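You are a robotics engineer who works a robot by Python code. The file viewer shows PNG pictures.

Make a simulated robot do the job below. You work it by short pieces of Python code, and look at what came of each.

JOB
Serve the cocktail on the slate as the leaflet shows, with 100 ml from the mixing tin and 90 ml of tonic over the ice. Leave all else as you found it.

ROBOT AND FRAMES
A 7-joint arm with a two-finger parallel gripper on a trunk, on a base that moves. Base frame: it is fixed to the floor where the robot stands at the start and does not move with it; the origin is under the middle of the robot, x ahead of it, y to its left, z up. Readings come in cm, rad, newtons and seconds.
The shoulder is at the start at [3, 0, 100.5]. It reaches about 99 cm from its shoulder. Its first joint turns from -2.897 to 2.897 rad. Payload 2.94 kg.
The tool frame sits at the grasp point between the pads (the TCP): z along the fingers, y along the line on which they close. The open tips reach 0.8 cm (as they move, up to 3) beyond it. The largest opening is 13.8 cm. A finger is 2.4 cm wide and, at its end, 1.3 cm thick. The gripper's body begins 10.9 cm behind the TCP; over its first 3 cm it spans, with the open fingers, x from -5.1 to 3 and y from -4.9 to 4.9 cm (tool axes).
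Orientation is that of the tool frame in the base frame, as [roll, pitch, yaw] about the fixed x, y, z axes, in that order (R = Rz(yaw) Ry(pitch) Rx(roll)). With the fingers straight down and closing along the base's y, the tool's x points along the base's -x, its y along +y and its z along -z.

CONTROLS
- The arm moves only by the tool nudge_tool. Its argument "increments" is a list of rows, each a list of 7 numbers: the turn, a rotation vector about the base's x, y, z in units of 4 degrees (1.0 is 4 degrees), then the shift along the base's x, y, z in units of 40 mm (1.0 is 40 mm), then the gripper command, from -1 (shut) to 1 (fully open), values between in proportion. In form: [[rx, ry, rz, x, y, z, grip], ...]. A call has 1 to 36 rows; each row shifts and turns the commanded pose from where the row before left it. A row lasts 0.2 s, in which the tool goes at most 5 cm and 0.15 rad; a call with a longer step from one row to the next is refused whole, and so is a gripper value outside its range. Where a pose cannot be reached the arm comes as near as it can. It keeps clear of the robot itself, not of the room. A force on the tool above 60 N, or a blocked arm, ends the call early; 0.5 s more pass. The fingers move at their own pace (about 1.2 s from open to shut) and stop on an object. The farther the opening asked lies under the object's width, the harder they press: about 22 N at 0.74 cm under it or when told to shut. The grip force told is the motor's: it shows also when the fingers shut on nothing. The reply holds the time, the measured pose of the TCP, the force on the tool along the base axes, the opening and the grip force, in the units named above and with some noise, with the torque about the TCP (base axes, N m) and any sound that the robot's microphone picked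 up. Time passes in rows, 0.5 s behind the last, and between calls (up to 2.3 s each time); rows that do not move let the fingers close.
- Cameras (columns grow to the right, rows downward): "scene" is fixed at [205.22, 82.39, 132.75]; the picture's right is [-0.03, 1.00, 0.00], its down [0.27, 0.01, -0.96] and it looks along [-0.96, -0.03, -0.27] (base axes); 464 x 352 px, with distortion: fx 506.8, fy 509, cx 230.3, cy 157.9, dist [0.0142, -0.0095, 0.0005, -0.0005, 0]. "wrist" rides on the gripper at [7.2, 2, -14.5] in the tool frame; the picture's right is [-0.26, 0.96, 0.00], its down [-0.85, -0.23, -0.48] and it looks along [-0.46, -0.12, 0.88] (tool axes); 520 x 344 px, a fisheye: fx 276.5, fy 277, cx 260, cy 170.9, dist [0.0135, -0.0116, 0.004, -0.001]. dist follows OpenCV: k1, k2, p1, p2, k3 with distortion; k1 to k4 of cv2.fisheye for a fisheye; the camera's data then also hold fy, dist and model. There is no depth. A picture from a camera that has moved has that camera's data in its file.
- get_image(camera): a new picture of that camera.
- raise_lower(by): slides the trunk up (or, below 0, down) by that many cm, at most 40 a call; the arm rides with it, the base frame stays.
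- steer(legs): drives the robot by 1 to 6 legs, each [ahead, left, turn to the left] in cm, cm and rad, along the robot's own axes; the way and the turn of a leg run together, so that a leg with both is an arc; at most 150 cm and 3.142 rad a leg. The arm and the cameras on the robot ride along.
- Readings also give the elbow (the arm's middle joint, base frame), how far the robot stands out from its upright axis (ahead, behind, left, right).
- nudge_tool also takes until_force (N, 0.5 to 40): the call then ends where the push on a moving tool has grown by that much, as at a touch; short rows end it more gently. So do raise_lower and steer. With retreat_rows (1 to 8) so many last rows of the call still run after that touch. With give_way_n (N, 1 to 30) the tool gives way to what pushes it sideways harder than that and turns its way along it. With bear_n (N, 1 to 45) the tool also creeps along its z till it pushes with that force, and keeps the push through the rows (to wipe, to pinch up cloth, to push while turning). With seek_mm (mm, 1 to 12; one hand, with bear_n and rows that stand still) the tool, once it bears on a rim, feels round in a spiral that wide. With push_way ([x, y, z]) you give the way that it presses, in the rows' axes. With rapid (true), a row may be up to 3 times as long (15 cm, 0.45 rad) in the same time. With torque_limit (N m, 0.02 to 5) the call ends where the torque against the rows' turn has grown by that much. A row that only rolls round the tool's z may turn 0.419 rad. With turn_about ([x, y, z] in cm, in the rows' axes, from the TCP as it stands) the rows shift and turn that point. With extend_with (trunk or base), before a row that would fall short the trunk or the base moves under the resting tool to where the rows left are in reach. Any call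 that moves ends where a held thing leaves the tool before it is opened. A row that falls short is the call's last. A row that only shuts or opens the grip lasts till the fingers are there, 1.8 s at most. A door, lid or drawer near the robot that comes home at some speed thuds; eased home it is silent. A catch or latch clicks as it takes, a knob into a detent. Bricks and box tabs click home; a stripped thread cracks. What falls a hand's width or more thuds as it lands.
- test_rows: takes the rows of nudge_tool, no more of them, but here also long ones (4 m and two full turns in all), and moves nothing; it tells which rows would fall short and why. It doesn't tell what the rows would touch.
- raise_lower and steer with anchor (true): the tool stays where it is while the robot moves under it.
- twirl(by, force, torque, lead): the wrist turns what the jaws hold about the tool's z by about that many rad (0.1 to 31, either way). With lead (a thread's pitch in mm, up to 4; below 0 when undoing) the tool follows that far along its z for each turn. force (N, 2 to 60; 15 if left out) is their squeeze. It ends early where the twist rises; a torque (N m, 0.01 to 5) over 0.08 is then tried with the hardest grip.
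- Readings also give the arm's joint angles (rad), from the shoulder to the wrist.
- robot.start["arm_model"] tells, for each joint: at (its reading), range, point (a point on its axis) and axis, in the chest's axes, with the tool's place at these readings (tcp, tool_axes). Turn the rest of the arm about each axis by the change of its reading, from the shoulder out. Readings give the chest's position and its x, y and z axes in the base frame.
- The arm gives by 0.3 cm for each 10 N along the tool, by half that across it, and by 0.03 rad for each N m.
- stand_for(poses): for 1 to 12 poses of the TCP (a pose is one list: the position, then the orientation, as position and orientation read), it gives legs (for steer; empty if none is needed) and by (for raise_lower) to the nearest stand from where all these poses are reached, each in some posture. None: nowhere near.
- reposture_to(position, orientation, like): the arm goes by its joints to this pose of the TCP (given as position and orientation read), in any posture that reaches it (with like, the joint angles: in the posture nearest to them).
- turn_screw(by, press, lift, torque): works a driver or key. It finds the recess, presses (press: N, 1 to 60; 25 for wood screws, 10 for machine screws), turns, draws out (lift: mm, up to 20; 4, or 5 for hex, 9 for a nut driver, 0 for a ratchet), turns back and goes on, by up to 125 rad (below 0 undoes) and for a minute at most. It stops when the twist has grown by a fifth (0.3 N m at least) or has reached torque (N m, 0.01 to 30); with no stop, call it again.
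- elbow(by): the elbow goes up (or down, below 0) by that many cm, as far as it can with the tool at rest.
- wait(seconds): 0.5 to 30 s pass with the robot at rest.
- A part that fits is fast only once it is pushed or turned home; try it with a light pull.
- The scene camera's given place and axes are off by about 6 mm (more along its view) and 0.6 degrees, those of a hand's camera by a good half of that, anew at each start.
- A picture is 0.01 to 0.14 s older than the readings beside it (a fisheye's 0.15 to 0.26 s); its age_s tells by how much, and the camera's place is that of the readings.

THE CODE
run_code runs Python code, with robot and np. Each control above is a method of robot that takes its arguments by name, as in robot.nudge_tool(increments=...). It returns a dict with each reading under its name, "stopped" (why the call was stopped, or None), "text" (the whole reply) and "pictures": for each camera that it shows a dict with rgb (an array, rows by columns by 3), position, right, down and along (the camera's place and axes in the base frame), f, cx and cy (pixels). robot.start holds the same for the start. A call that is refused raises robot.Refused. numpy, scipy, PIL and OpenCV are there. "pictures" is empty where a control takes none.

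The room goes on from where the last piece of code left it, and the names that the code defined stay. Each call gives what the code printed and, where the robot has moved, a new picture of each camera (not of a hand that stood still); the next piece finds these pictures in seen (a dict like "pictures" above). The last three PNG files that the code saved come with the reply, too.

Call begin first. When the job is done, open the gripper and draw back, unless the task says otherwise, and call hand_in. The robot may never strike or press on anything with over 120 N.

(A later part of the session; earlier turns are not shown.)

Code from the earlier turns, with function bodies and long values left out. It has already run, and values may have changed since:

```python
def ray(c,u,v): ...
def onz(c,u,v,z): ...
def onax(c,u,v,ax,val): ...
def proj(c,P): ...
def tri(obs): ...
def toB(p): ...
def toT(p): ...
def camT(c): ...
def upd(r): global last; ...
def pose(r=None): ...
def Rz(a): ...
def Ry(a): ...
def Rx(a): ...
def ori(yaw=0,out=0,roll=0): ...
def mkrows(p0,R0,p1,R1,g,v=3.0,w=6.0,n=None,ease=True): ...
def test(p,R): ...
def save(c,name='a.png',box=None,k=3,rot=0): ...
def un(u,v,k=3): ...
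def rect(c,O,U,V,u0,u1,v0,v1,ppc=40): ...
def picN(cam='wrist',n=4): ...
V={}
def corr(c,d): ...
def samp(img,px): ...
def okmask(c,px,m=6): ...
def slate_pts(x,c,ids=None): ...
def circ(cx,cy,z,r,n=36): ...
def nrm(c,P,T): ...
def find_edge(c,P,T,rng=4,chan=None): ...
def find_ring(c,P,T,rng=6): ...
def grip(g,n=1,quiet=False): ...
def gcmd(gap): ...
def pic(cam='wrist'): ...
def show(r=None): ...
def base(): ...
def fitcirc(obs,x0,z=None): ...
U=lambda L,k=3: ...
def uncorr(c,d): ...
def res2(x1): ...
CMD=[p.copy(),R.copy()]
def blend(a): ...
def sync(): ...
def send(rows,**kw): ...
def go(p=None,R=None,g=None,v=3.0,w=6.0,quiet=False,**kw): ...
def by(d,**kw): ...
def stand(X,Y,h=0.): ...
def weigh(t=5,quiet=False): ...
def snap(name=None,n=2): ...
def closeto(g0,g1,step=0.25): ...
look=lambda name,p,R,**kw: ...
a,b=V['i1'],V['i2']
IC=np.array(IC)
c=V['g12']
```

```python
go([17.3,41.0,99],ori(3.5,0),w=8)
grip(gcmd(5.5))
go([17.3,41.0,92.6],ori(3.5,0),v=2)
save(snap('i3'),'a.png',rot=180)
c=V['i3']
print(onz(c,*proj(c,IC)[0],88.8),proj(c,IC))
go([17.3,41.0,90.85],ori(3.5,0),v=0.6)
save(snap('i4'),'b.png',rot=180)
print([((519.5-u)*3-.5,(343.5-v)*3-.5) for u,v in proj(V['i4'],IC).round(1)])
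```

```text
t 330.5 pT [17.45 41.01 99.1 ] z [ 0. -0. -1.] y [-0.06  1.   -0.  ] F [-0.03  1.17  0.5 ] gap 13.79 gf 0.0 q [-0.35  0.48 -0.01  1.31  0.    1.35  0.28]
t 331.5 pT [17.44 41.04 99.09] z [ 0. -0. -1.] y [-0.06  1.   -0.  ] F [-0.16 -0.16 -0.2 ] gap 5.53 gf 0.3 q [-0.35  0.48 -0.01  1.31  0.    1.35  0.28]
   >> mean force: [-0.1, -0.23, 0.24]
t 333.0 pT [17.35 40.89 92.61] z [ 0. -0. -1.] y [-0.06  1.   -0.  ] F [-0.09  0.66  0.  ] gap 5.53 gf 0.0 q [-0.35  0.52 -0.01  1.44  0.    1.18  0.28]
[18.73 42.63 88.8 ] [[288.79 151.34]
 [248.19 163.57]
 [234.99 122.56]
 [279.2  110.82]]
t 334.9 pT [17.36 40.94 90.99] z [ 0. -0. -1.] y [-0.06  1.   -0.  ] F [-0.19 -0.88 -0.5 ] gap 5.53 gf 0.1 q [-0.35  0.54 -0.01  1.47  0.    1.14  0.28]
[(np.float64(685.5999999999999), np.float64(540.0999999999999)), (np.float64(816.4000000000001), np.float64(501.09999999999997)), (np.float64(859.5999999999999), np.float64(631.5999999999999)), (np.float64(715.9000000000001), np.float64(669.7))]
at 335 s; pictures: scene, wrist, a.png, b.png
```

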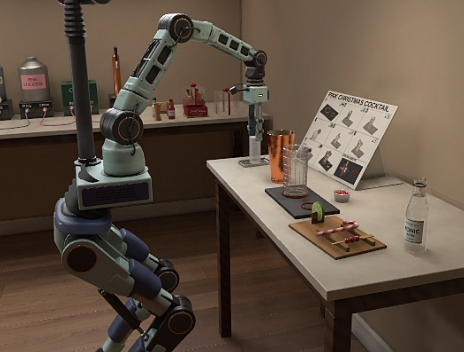

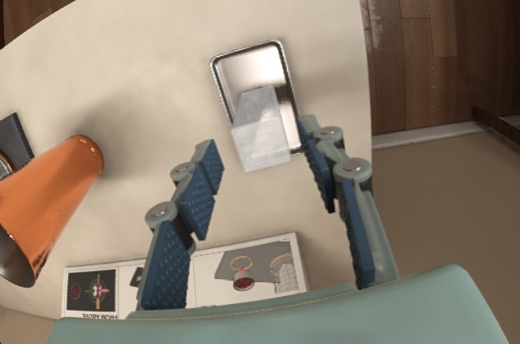

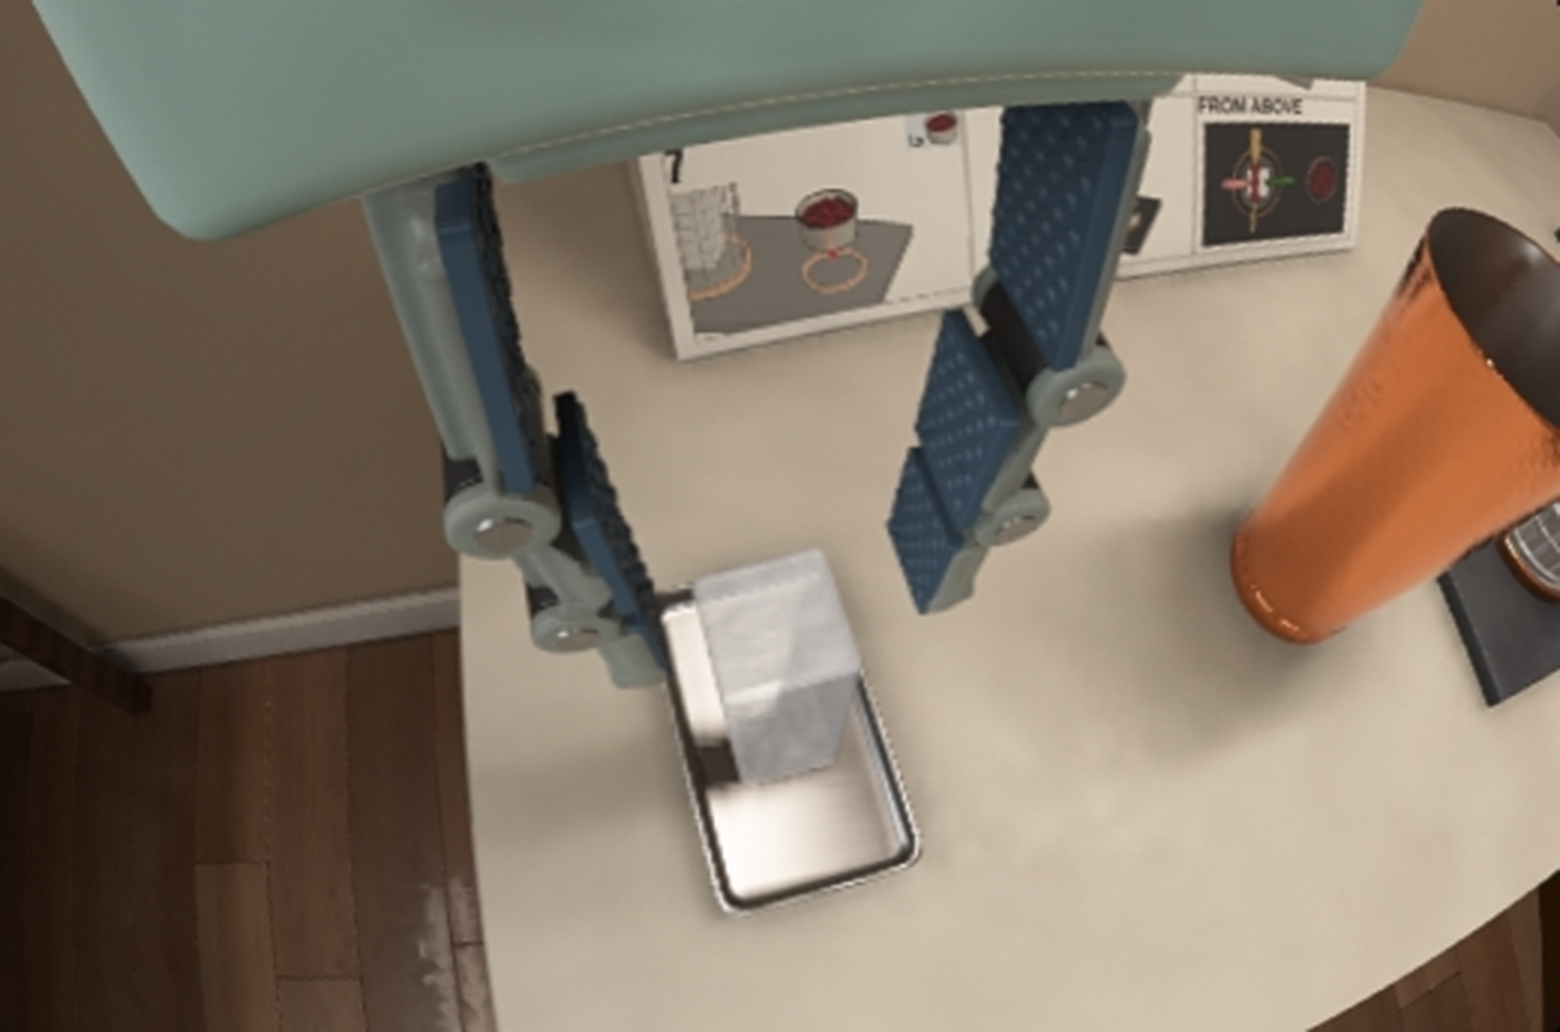

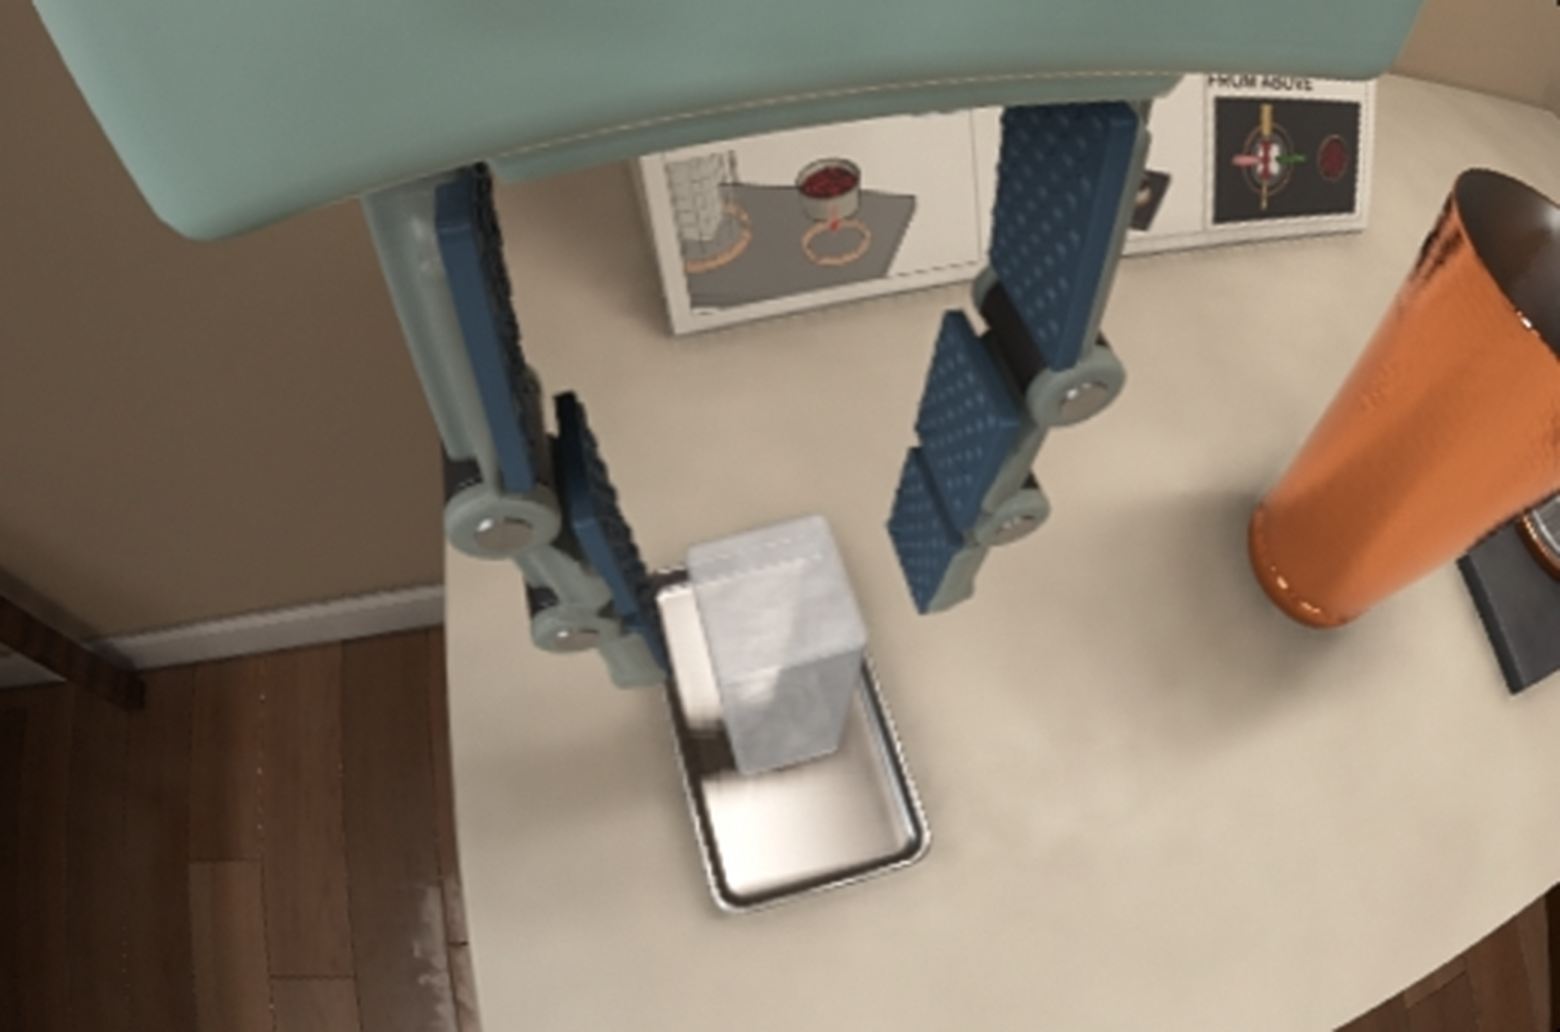

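```python
obs={'i1':[(641,497),(747,464),(781,545),(666,582)],'i2':[(742,503),(789,568),(700,615),(661,541)],'i3':[(694,583),(820,549),(861,670),(723,698)],'i4':[(686,550),(822,514),(866,642),(719,683)],'ice1':[(650,508),(735,480),(760,556),(671,575)]}
for keys in (['i1','i2','i3','i4'],['i2','i3','i4'],['i1','i4'],['i2','i4'],['ice1','i1','i2','i3','i4']):
    T=[tri([(V[k],*un(*obs[k][i])) for k in keys]) for i in range(4)]
    print(keys,np.mean([t[0] for t in T],0),np.mean([t[1] for t in T],0))
print(CMD[0],pose()[0])
c=pic('scene');save(c,'a.png',box=(230,105,290,175),k=14)
```

```text
['i1', 'i2', 'i3', 'i4'] [17.16 40.98 88.8 ] [0.12 0.13 0.09 0.15]
['i2', 'i3', 'i4'] [17.19 40.97 88.62] [0.12 0.08 0.11]
['i1', 'i4'] [16.74 41.04 89.38] [0.02 0.02]
['i2', 'i4'] [17.21 41.02 88.55] [0.11 0.11]
['ice1', 'i1', 'i2', 'i3', 'i4'] [17.12 40.93 88.84] [0.21 0.15 0.16 0.05 0.14]
[17.32 40.98 90.88] [17.37 40.94 91.02]
at 335 s; pictures: a.png
```

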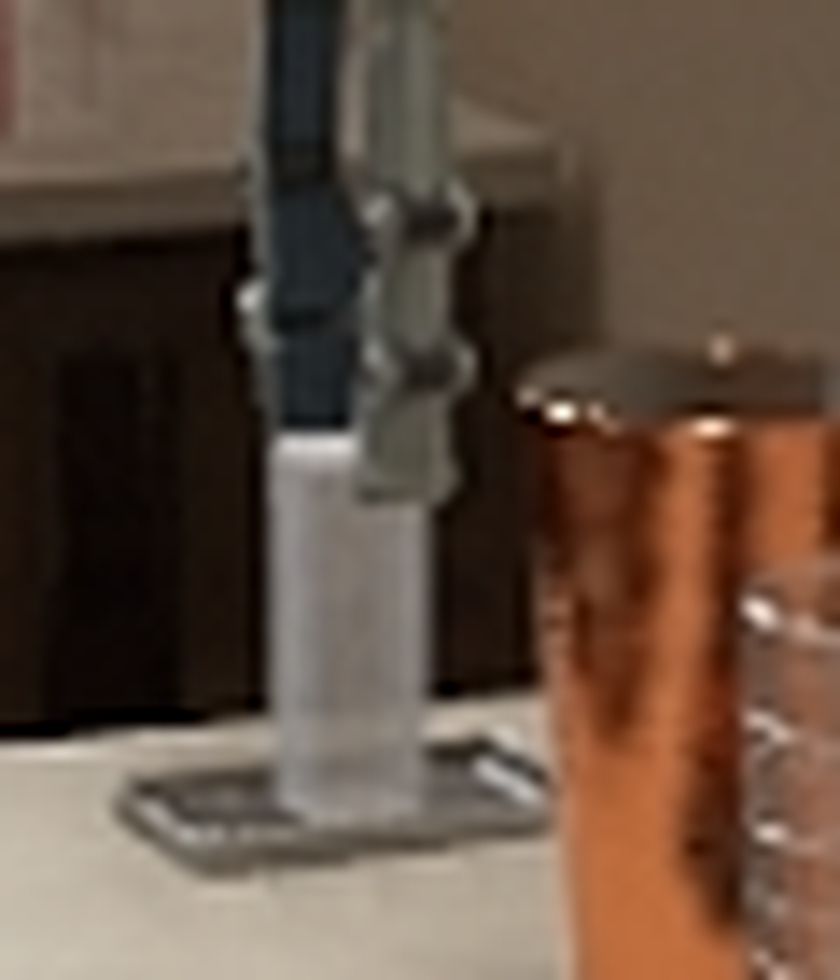

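```python
by([-0.17,0.03,-0.25],v=0.3)
grip(gcmd(3.9));grip(gcmd(2.5),2)
a=snap('i5');weigh(1)
by([0,0,0.6],v=0.2);weigh(4)
b=snap('i6');save(a,'a.png',box=(180,60,340,240),k=6,rot=180);save(b,'b.png',box=(180,60,340,240),k=6,rot=180)
c=pic('scene');save(c,'c.png',box=(230,105,290,175),k=14)
```

```text
t 336.3 pT [17.14 40.92 90.66] z [ 0. -0. -1.] y [-0.06  1.   -0.  ] F [-0.45 -1.01 -0.1 ] gap 5.53 gf 0.0 q [-0.35  0.54 -0.01  1.48  0.    1.13  0.29]
t 336.9 pT [17.14 40.93 90.67] z [ 0. -0. -1.] y [-0.06  1.   -0.  ] F [ 0.   0.  -0.4] gap 3.89 gf 0.1 q [-0.35  0.54 -0.01  1.48  0.    1.13  0.29]
   >> mean force: [-0.17, -0.32, 0.24]
t 337.9 pT [17.14 40.93 90.67] z [ 0. -0. -1.] y [-0.06  1.   -0.  ] F [-0.73  0.35  0.2 ] gap 3.38 gf 17.3 q [-0.35  0.54 -0.01  1.48  0.    1.13  0.29]
   >> mean force: [-0.08, 0.0, 0.15]
meanF [0.025, -0.019, 0.03] [0.03]
t 340.7 pT [17.18 40.97 91.25] z [ 0. -0. -1.] y [-0.06  1.   -0.  ] F [-0.09  0.35 -0.8 ] gap 3.38 gf 17.9 q [-0.35  0.53 -0.01  1.47  0.    1.15  0.29]
meanF [0.019, -0.038, -1.2] [-1.2]
at 345 s; pictures: scene, wrist, a.png, b.png, c.png
```

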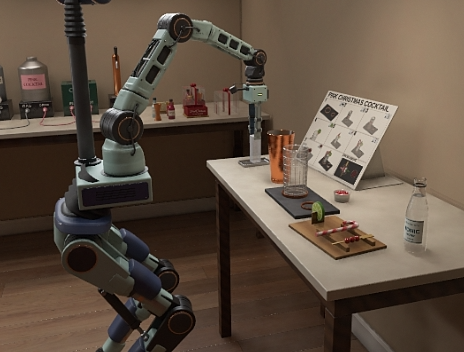

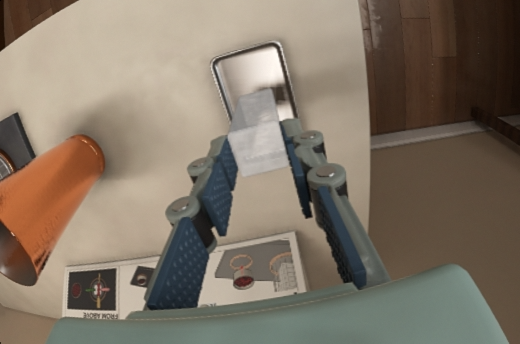

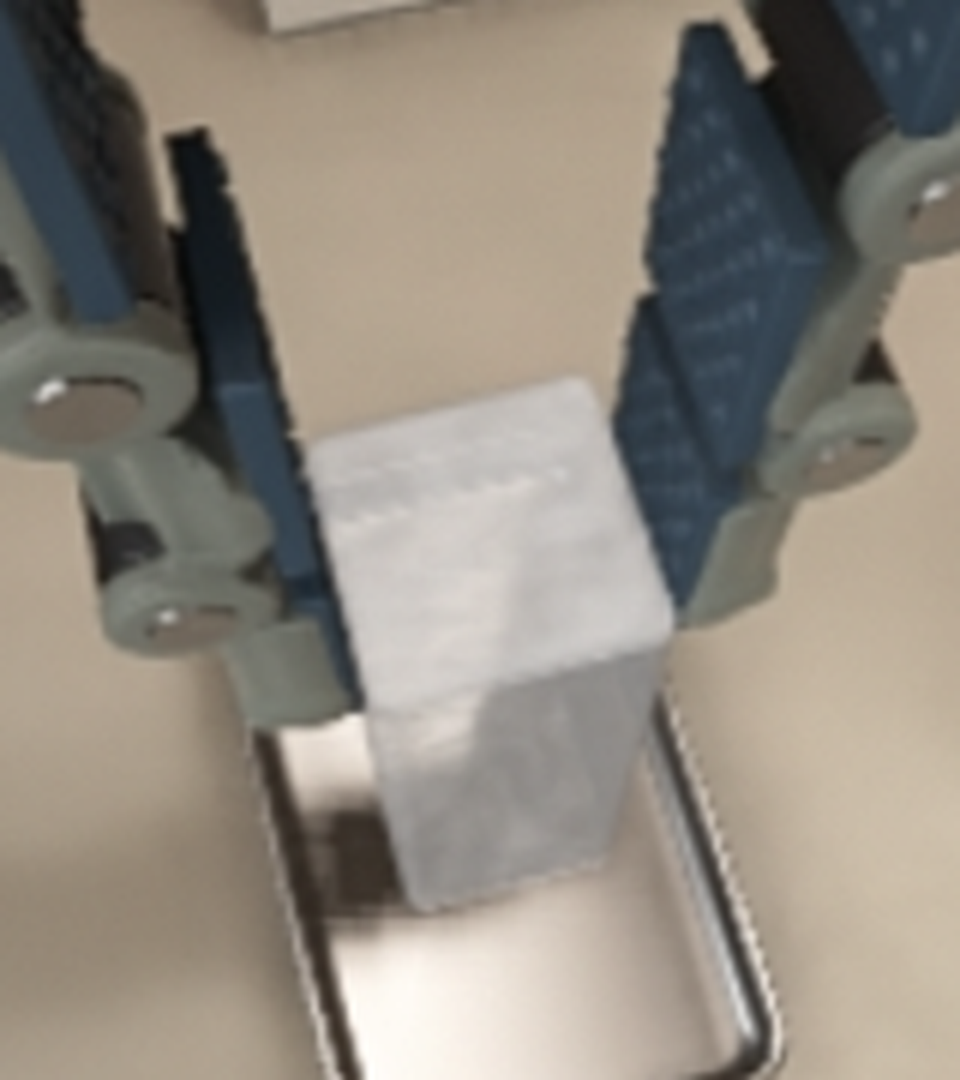

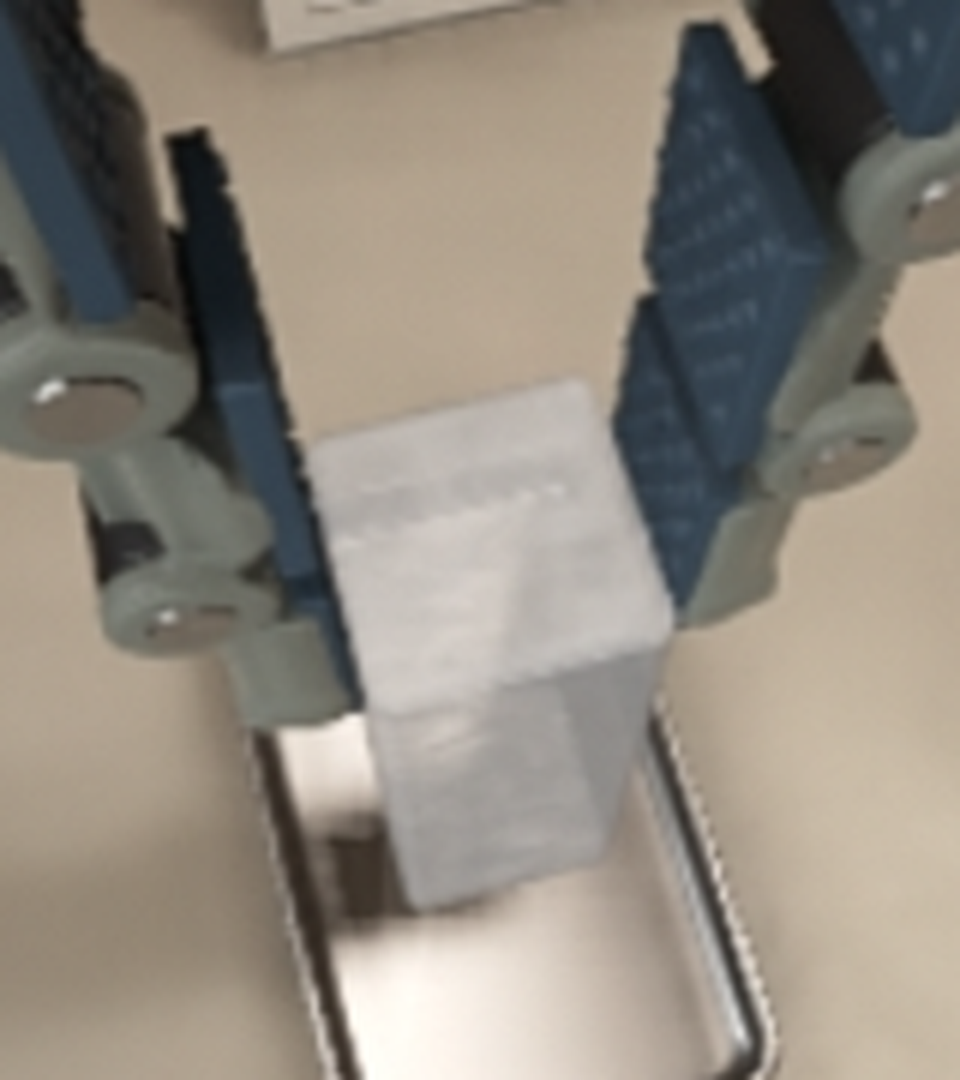

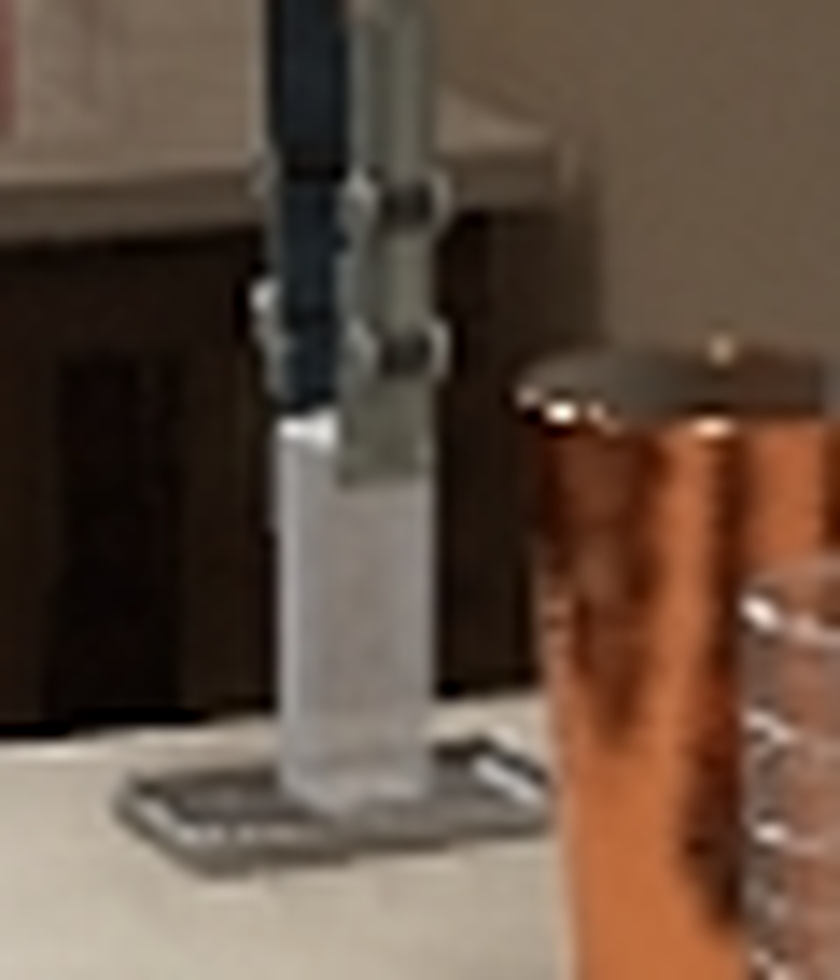

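```python
go([17.2,41,111.5],v=2)
go([15.87,0.55,111.5],ori(-0.9,0),v=2.5)
go([15.87,0.55,107.5],v=1.5)
save(snap('i7'),'a.png',rot=180)
c=pic('scene');save(c,'c.png',box=(260,90,340,210),k=9)
```

```text
t 348.2 pT [ 17.15  41.01 111.6 ] z [ 0. -0. -1.] y [-0.06  1.   -0.  ] F [-0.38  0.44 -0.5 ] gap 3.38 gf 18.5 q [-0.35  0.5  -0.    0.93 -0.    1.71  0.29]
t 352.4 pT [ 15.9    0.31 111.43] z [-0.    0.01 -1.  ] y [0.01 1.   0.01] F [ 0.22 -0.6  -2.2 ] gap 3.38 gf 17.9 q [ 0.33  0.52 -0.17  0.92  0.09  1.72 -0.45]
t 353.6 pT [ 15.76   0.57 107.48] z [-0.    0.01 -1.  ] y [0.01 1.   0.01] F [ 0.51 -0.06 -1.5 ] gap 3.38 gf 17.9 q [ 0.32  0.48 -0.17  1.08  0.08  1.59 -0.45]
at 354 s; pictures: scene, wrist, a.png, c.png
```

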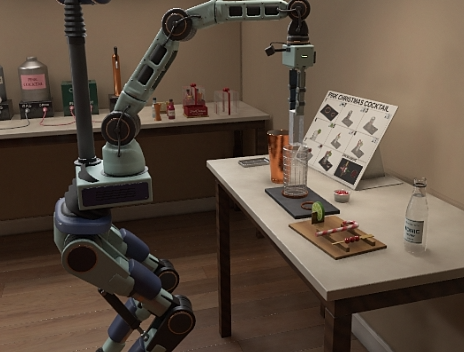

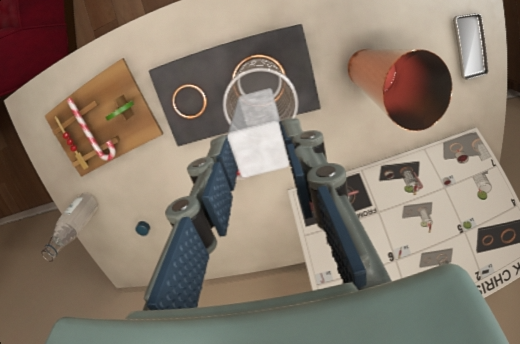

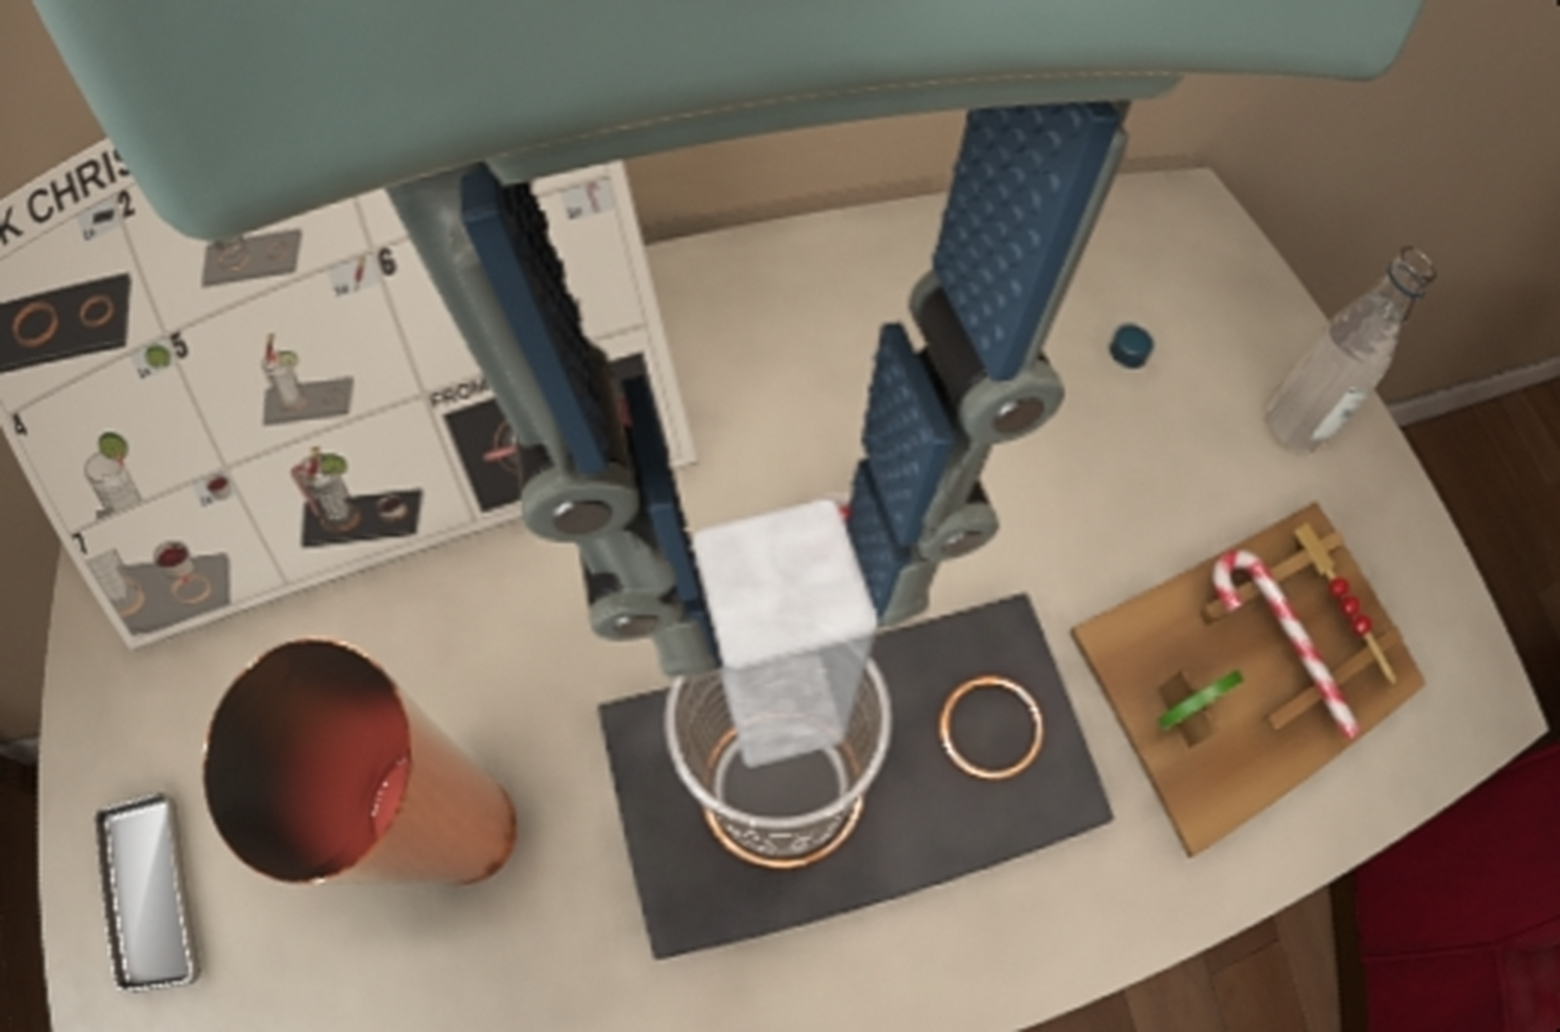

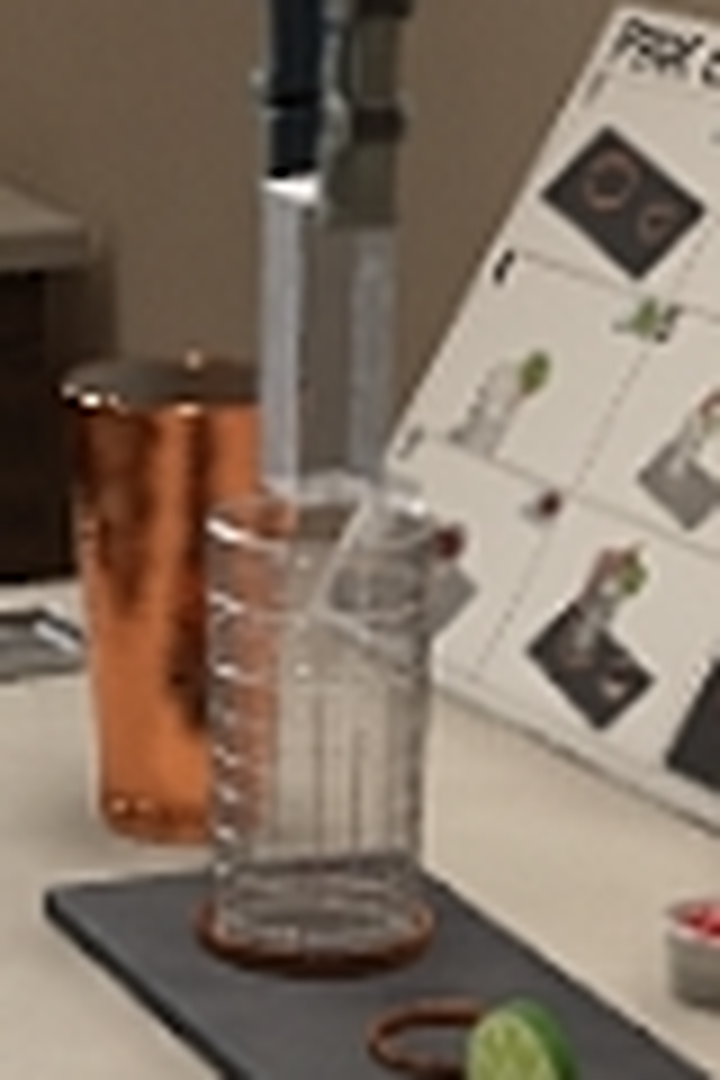

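```python
go([15.87,0.55,97.5],ori(-0.9,0),v=1.2)
save(snap('i8'),'a.png',box=(160,50,360,230),k=6,rot=180)
print(CMD[0],pose()[0])
c=pic('scene');save(c,'c.png',box=(260,90,340,210),k=9)
```

```text
t 356.8 pT [15.77  0.51 97.53] z [ 0. -0. -1.] y [ 0.02  1.   -0.  ] F [-0.82 -0.25 -1.3 ] gap 3.38 gf 17.8 q [ 0.3   0.49 -0.17  1.35  0.08  1.3  -0.46]
[15.84  0.54 97.51] [15.77  0.51 97.52]
at 357 s; pictures: scene, wrist, a.png, c.png
```

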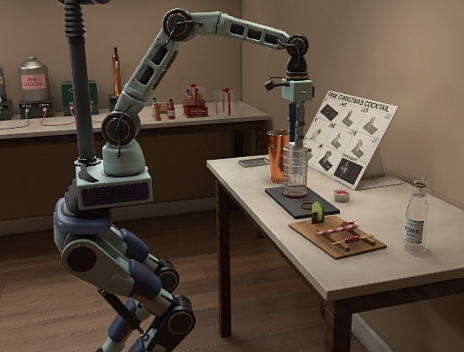

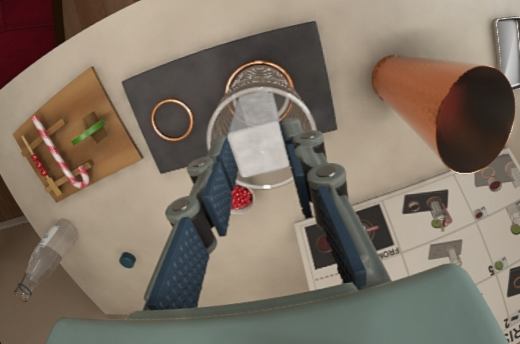

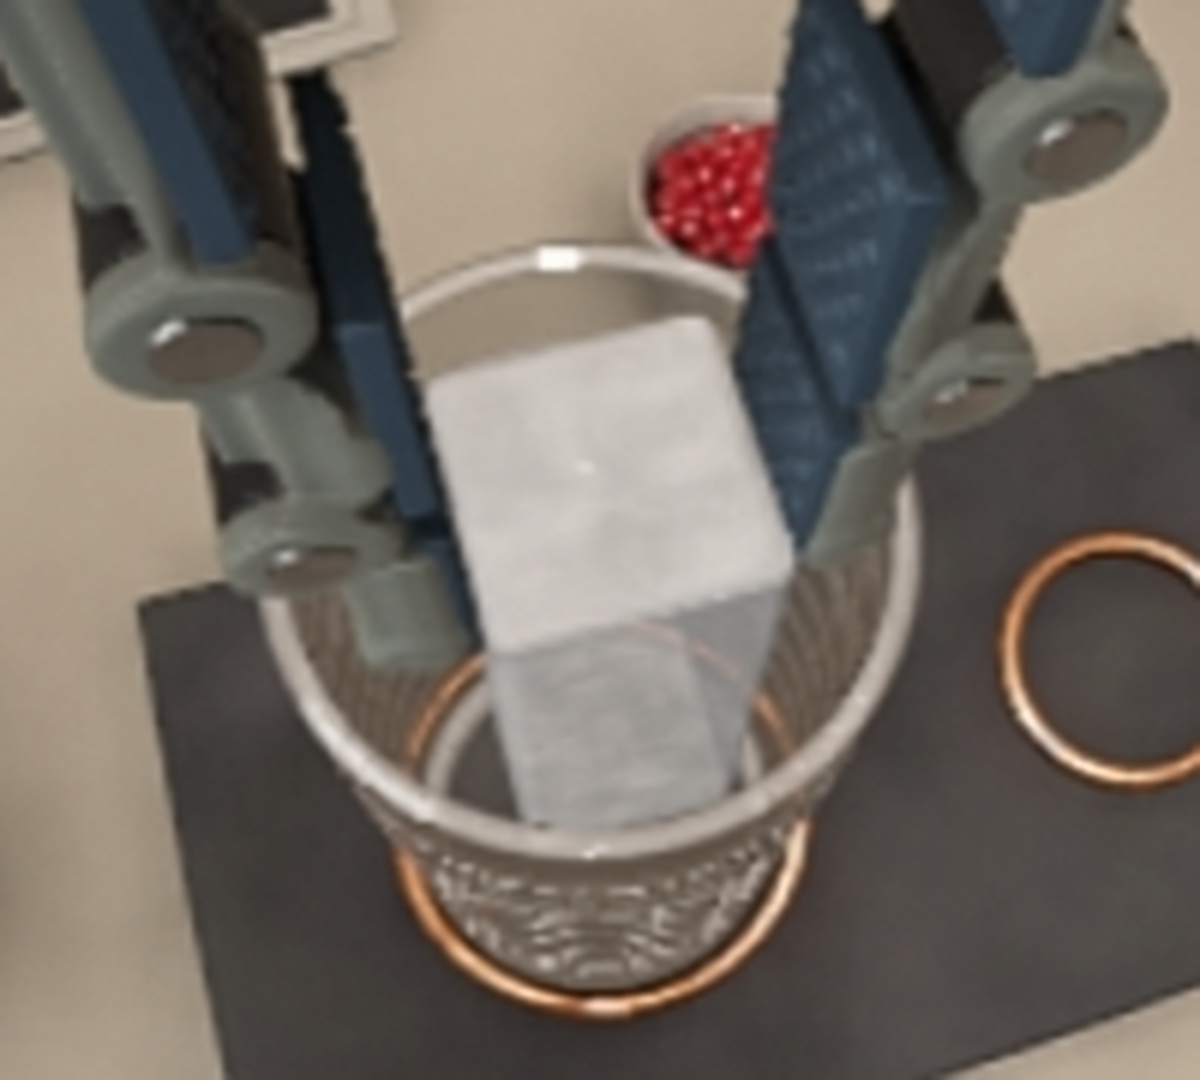

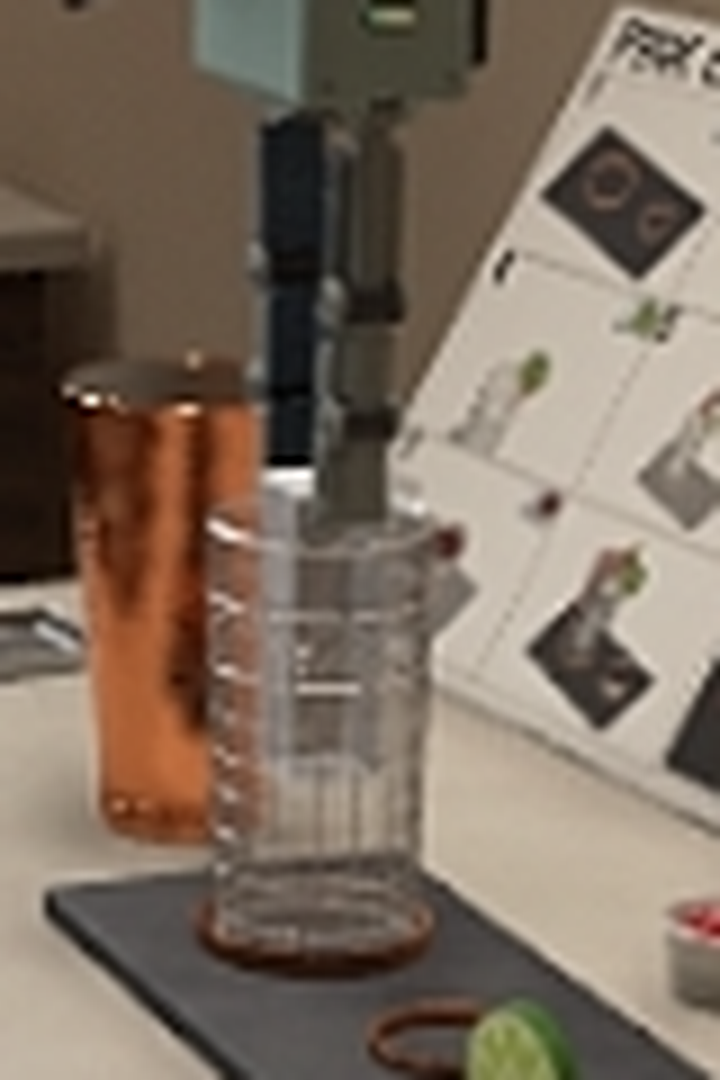

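```python
def unb(L,box,k): return [(box[2]-0.5-(u+.5)/k,box[3]-0.5-(v+.5)/k) for u,v in L]
c=V['i8']
gx=fitcirc([(c,unb([(275,610),(410,785),(590,845),(780,790),(905,560),(570,258),(420,305),(730,285)],(160,50,360,230),6))],[16,.6,94,3.72],z=93.9)
d=gx[:2]-pose()[0][:2];print(d)
by([d[0],d[1],-1.8],v=0.5)
r=by([0,0,-3.0],v=0.12,until_force=2)
weigh(2)
save(snap('i9'),'a.png',box=(160,50,360,230),k=6,rot=180)
c=pic('scene');save(c,'c.png',box=(260,90,340,210),k=9)
```

```text
[16.    0.56 93.9   3.77] rms px 0.55
[0.23 0.05]
t 358.8 pT [16.14  0.68 95.69] z [ 0.  0. -1.] y [0.02 1.   0.  ] F [ 0.22 -0.29 -2.1 ] gap 3.38 gf 17.9 q [ 0.3   0.51 -0.16  1.38  0.08  1.26 -0.45]
t 362.2 pT [16.2   0.66 94.26] z [-0.  0. -1.] y [0.02 1.   0.  ] F [-0.51  0.06 -2.4 ] gap 3.38 gf 18.1 q [ 0.3   0.52 -0.16  1.4   0.08  1.23 -0.46]
   >> stopped in row 15: the force on the tool changed by as much as was asked; the commanded pose now lies on the row's line, as far along as the tool got
meanF [-0.386, 0.795, -2.01] [-2.01]
at 365 s; pictures: scene, wrist, a.png, c.png
```

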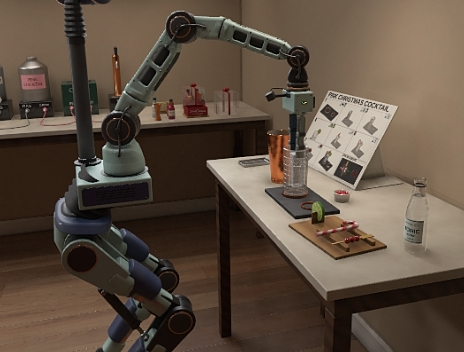

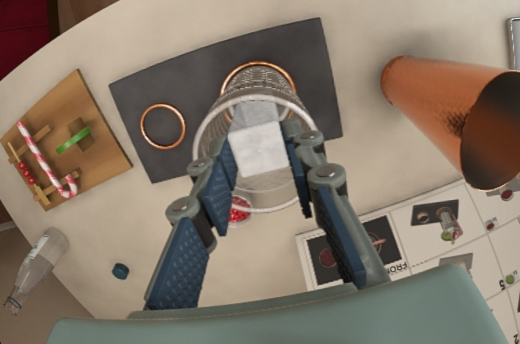

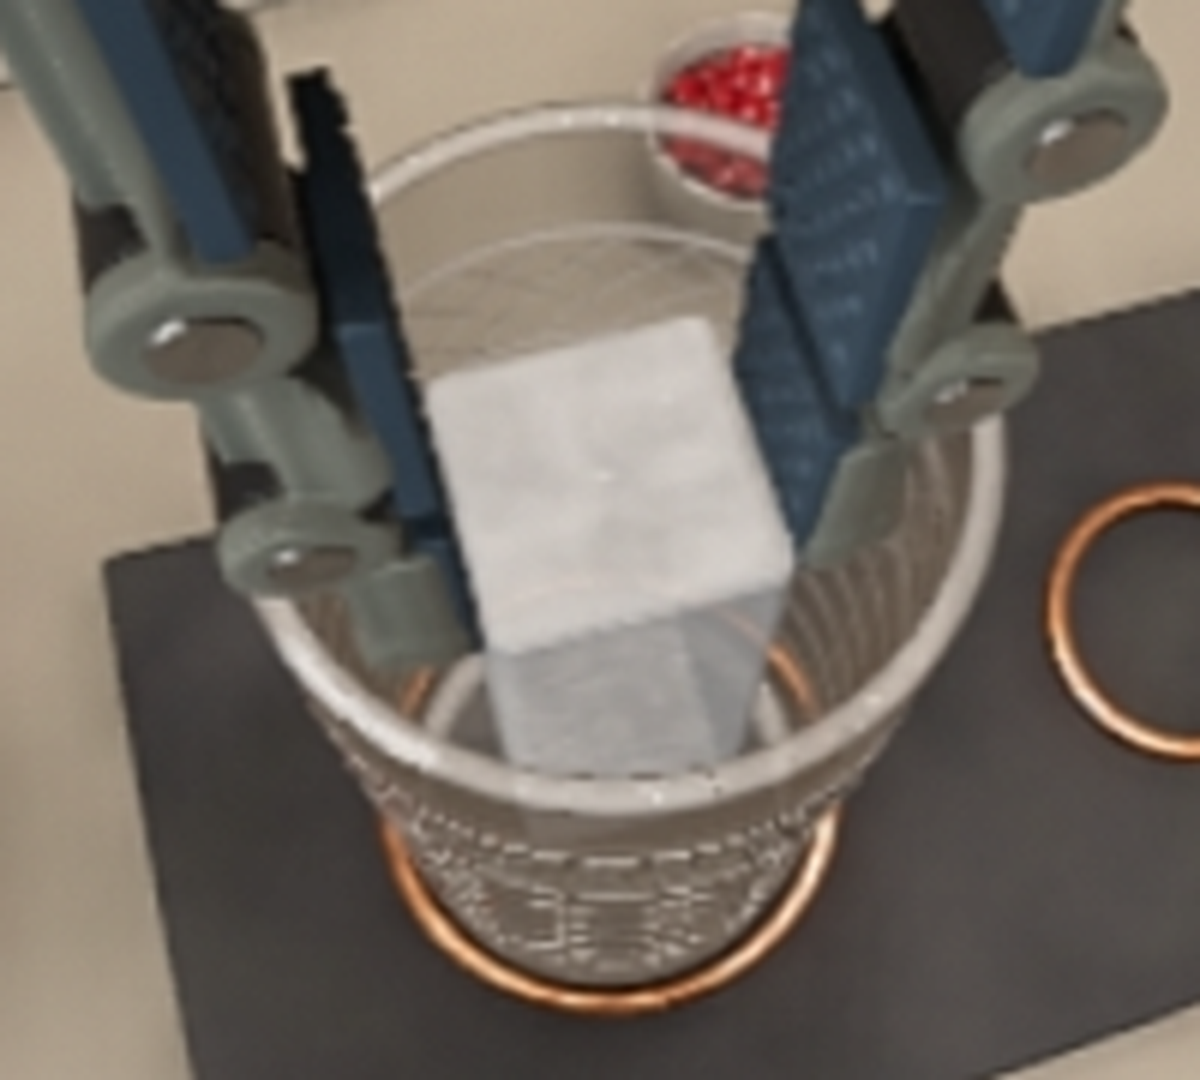

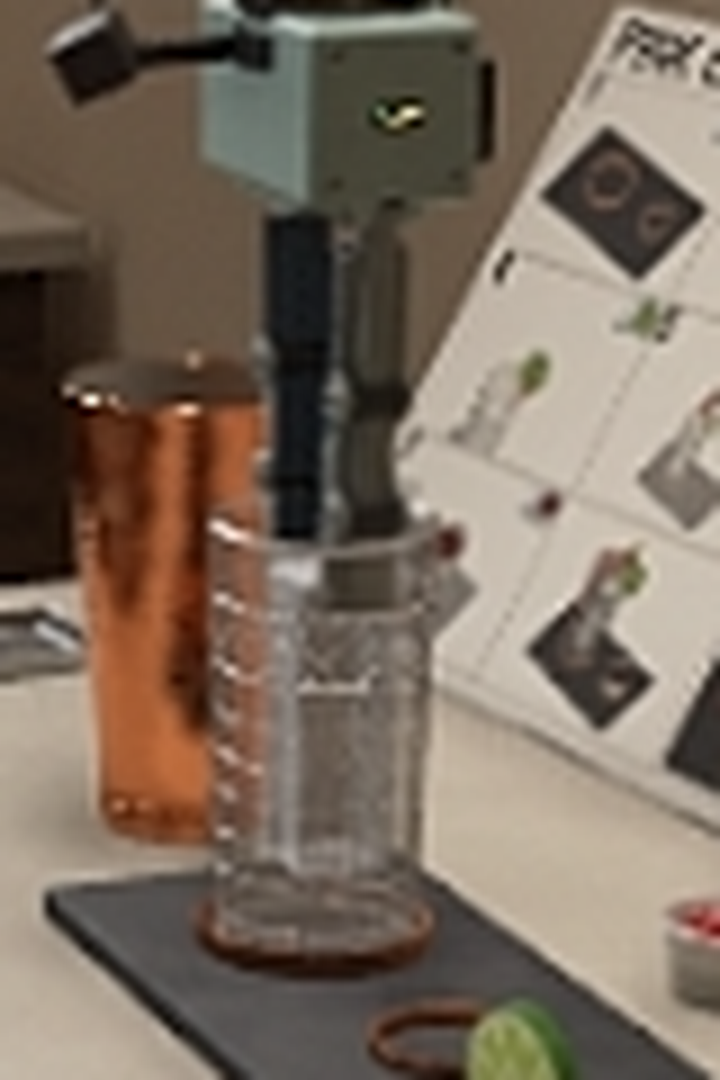

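```python
by([-0.22,0.03,0.25],v=0.15);weigh(2)
r=by([0,0,-1.6],v=0.08,until_force=2)
weigh(2)
save(snap('i10'),'a.png',box=(160,50,360,230),k=6,rot=180)
```

```text
t 365.8 pT [15.89  0.72 94.6 ] z [ 0.  0. -1.] y [0.02 1.   0.  ] F [ 0.19  0.57 -1.3 ] gap 3.38 gf 18.2 q [ 0.3   0.51 -0.16  1.41  0.08  1.23 -0.46]
meanF [0.149, 0.91, -1.03] [-1.03]
t 369.9 pT [15.95  0.63 94.24] z [ 0.  0. -1.] y [0.02 1.   0.  ] F [ 0.57  0.12 -0.4 ] gap 3.38 gf 18.3 q [ 0.3   0.51 -0.16  1.41  0.08  1.22 -0.46]
   >> stopped in row 8: the force on the tool changed by as much as was asked; the commanded pose now lies on the row's line, as far along as the tool got
meanF [0.272, 0.932, -1.09] [-1.09]
at 372 s; pictures: scene, wrist, a.png
```

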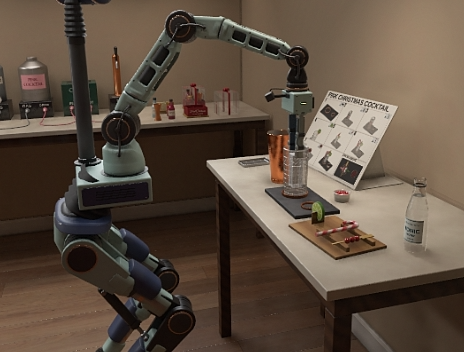

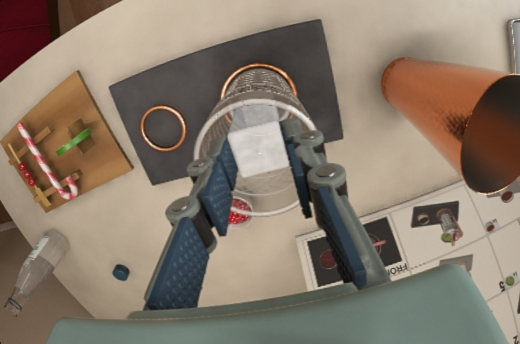

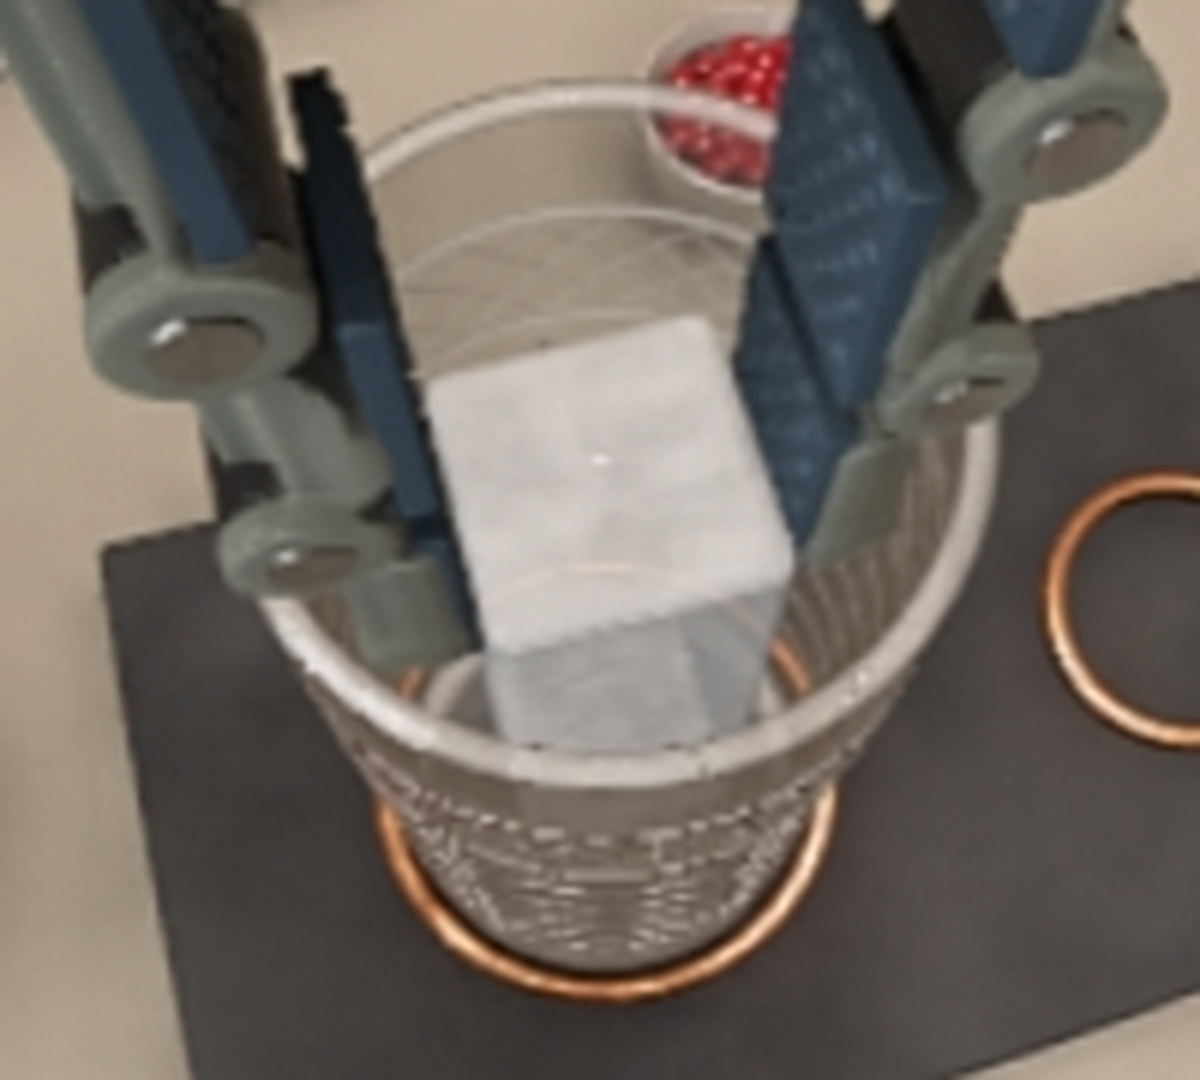

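```python
for i in range(4):
    by([0.02,0.1,0.03],quiet=True);F=weigh(2);print(pose()[0])
    if F[1]<0.35:break
save(snap('i11'),'a.png',box=(160,50,360,230),k=6,rot=180)
```

```text
meanF [0.056, 0.73, -2.03] [-2.03]
[15.97  0.64 94.28]
meanF [-0.259, -0.704, -1.13] [-1.13]
[15.88  0.82 94.37]
at 378 s; pictures: scene, wrist, a.png
```

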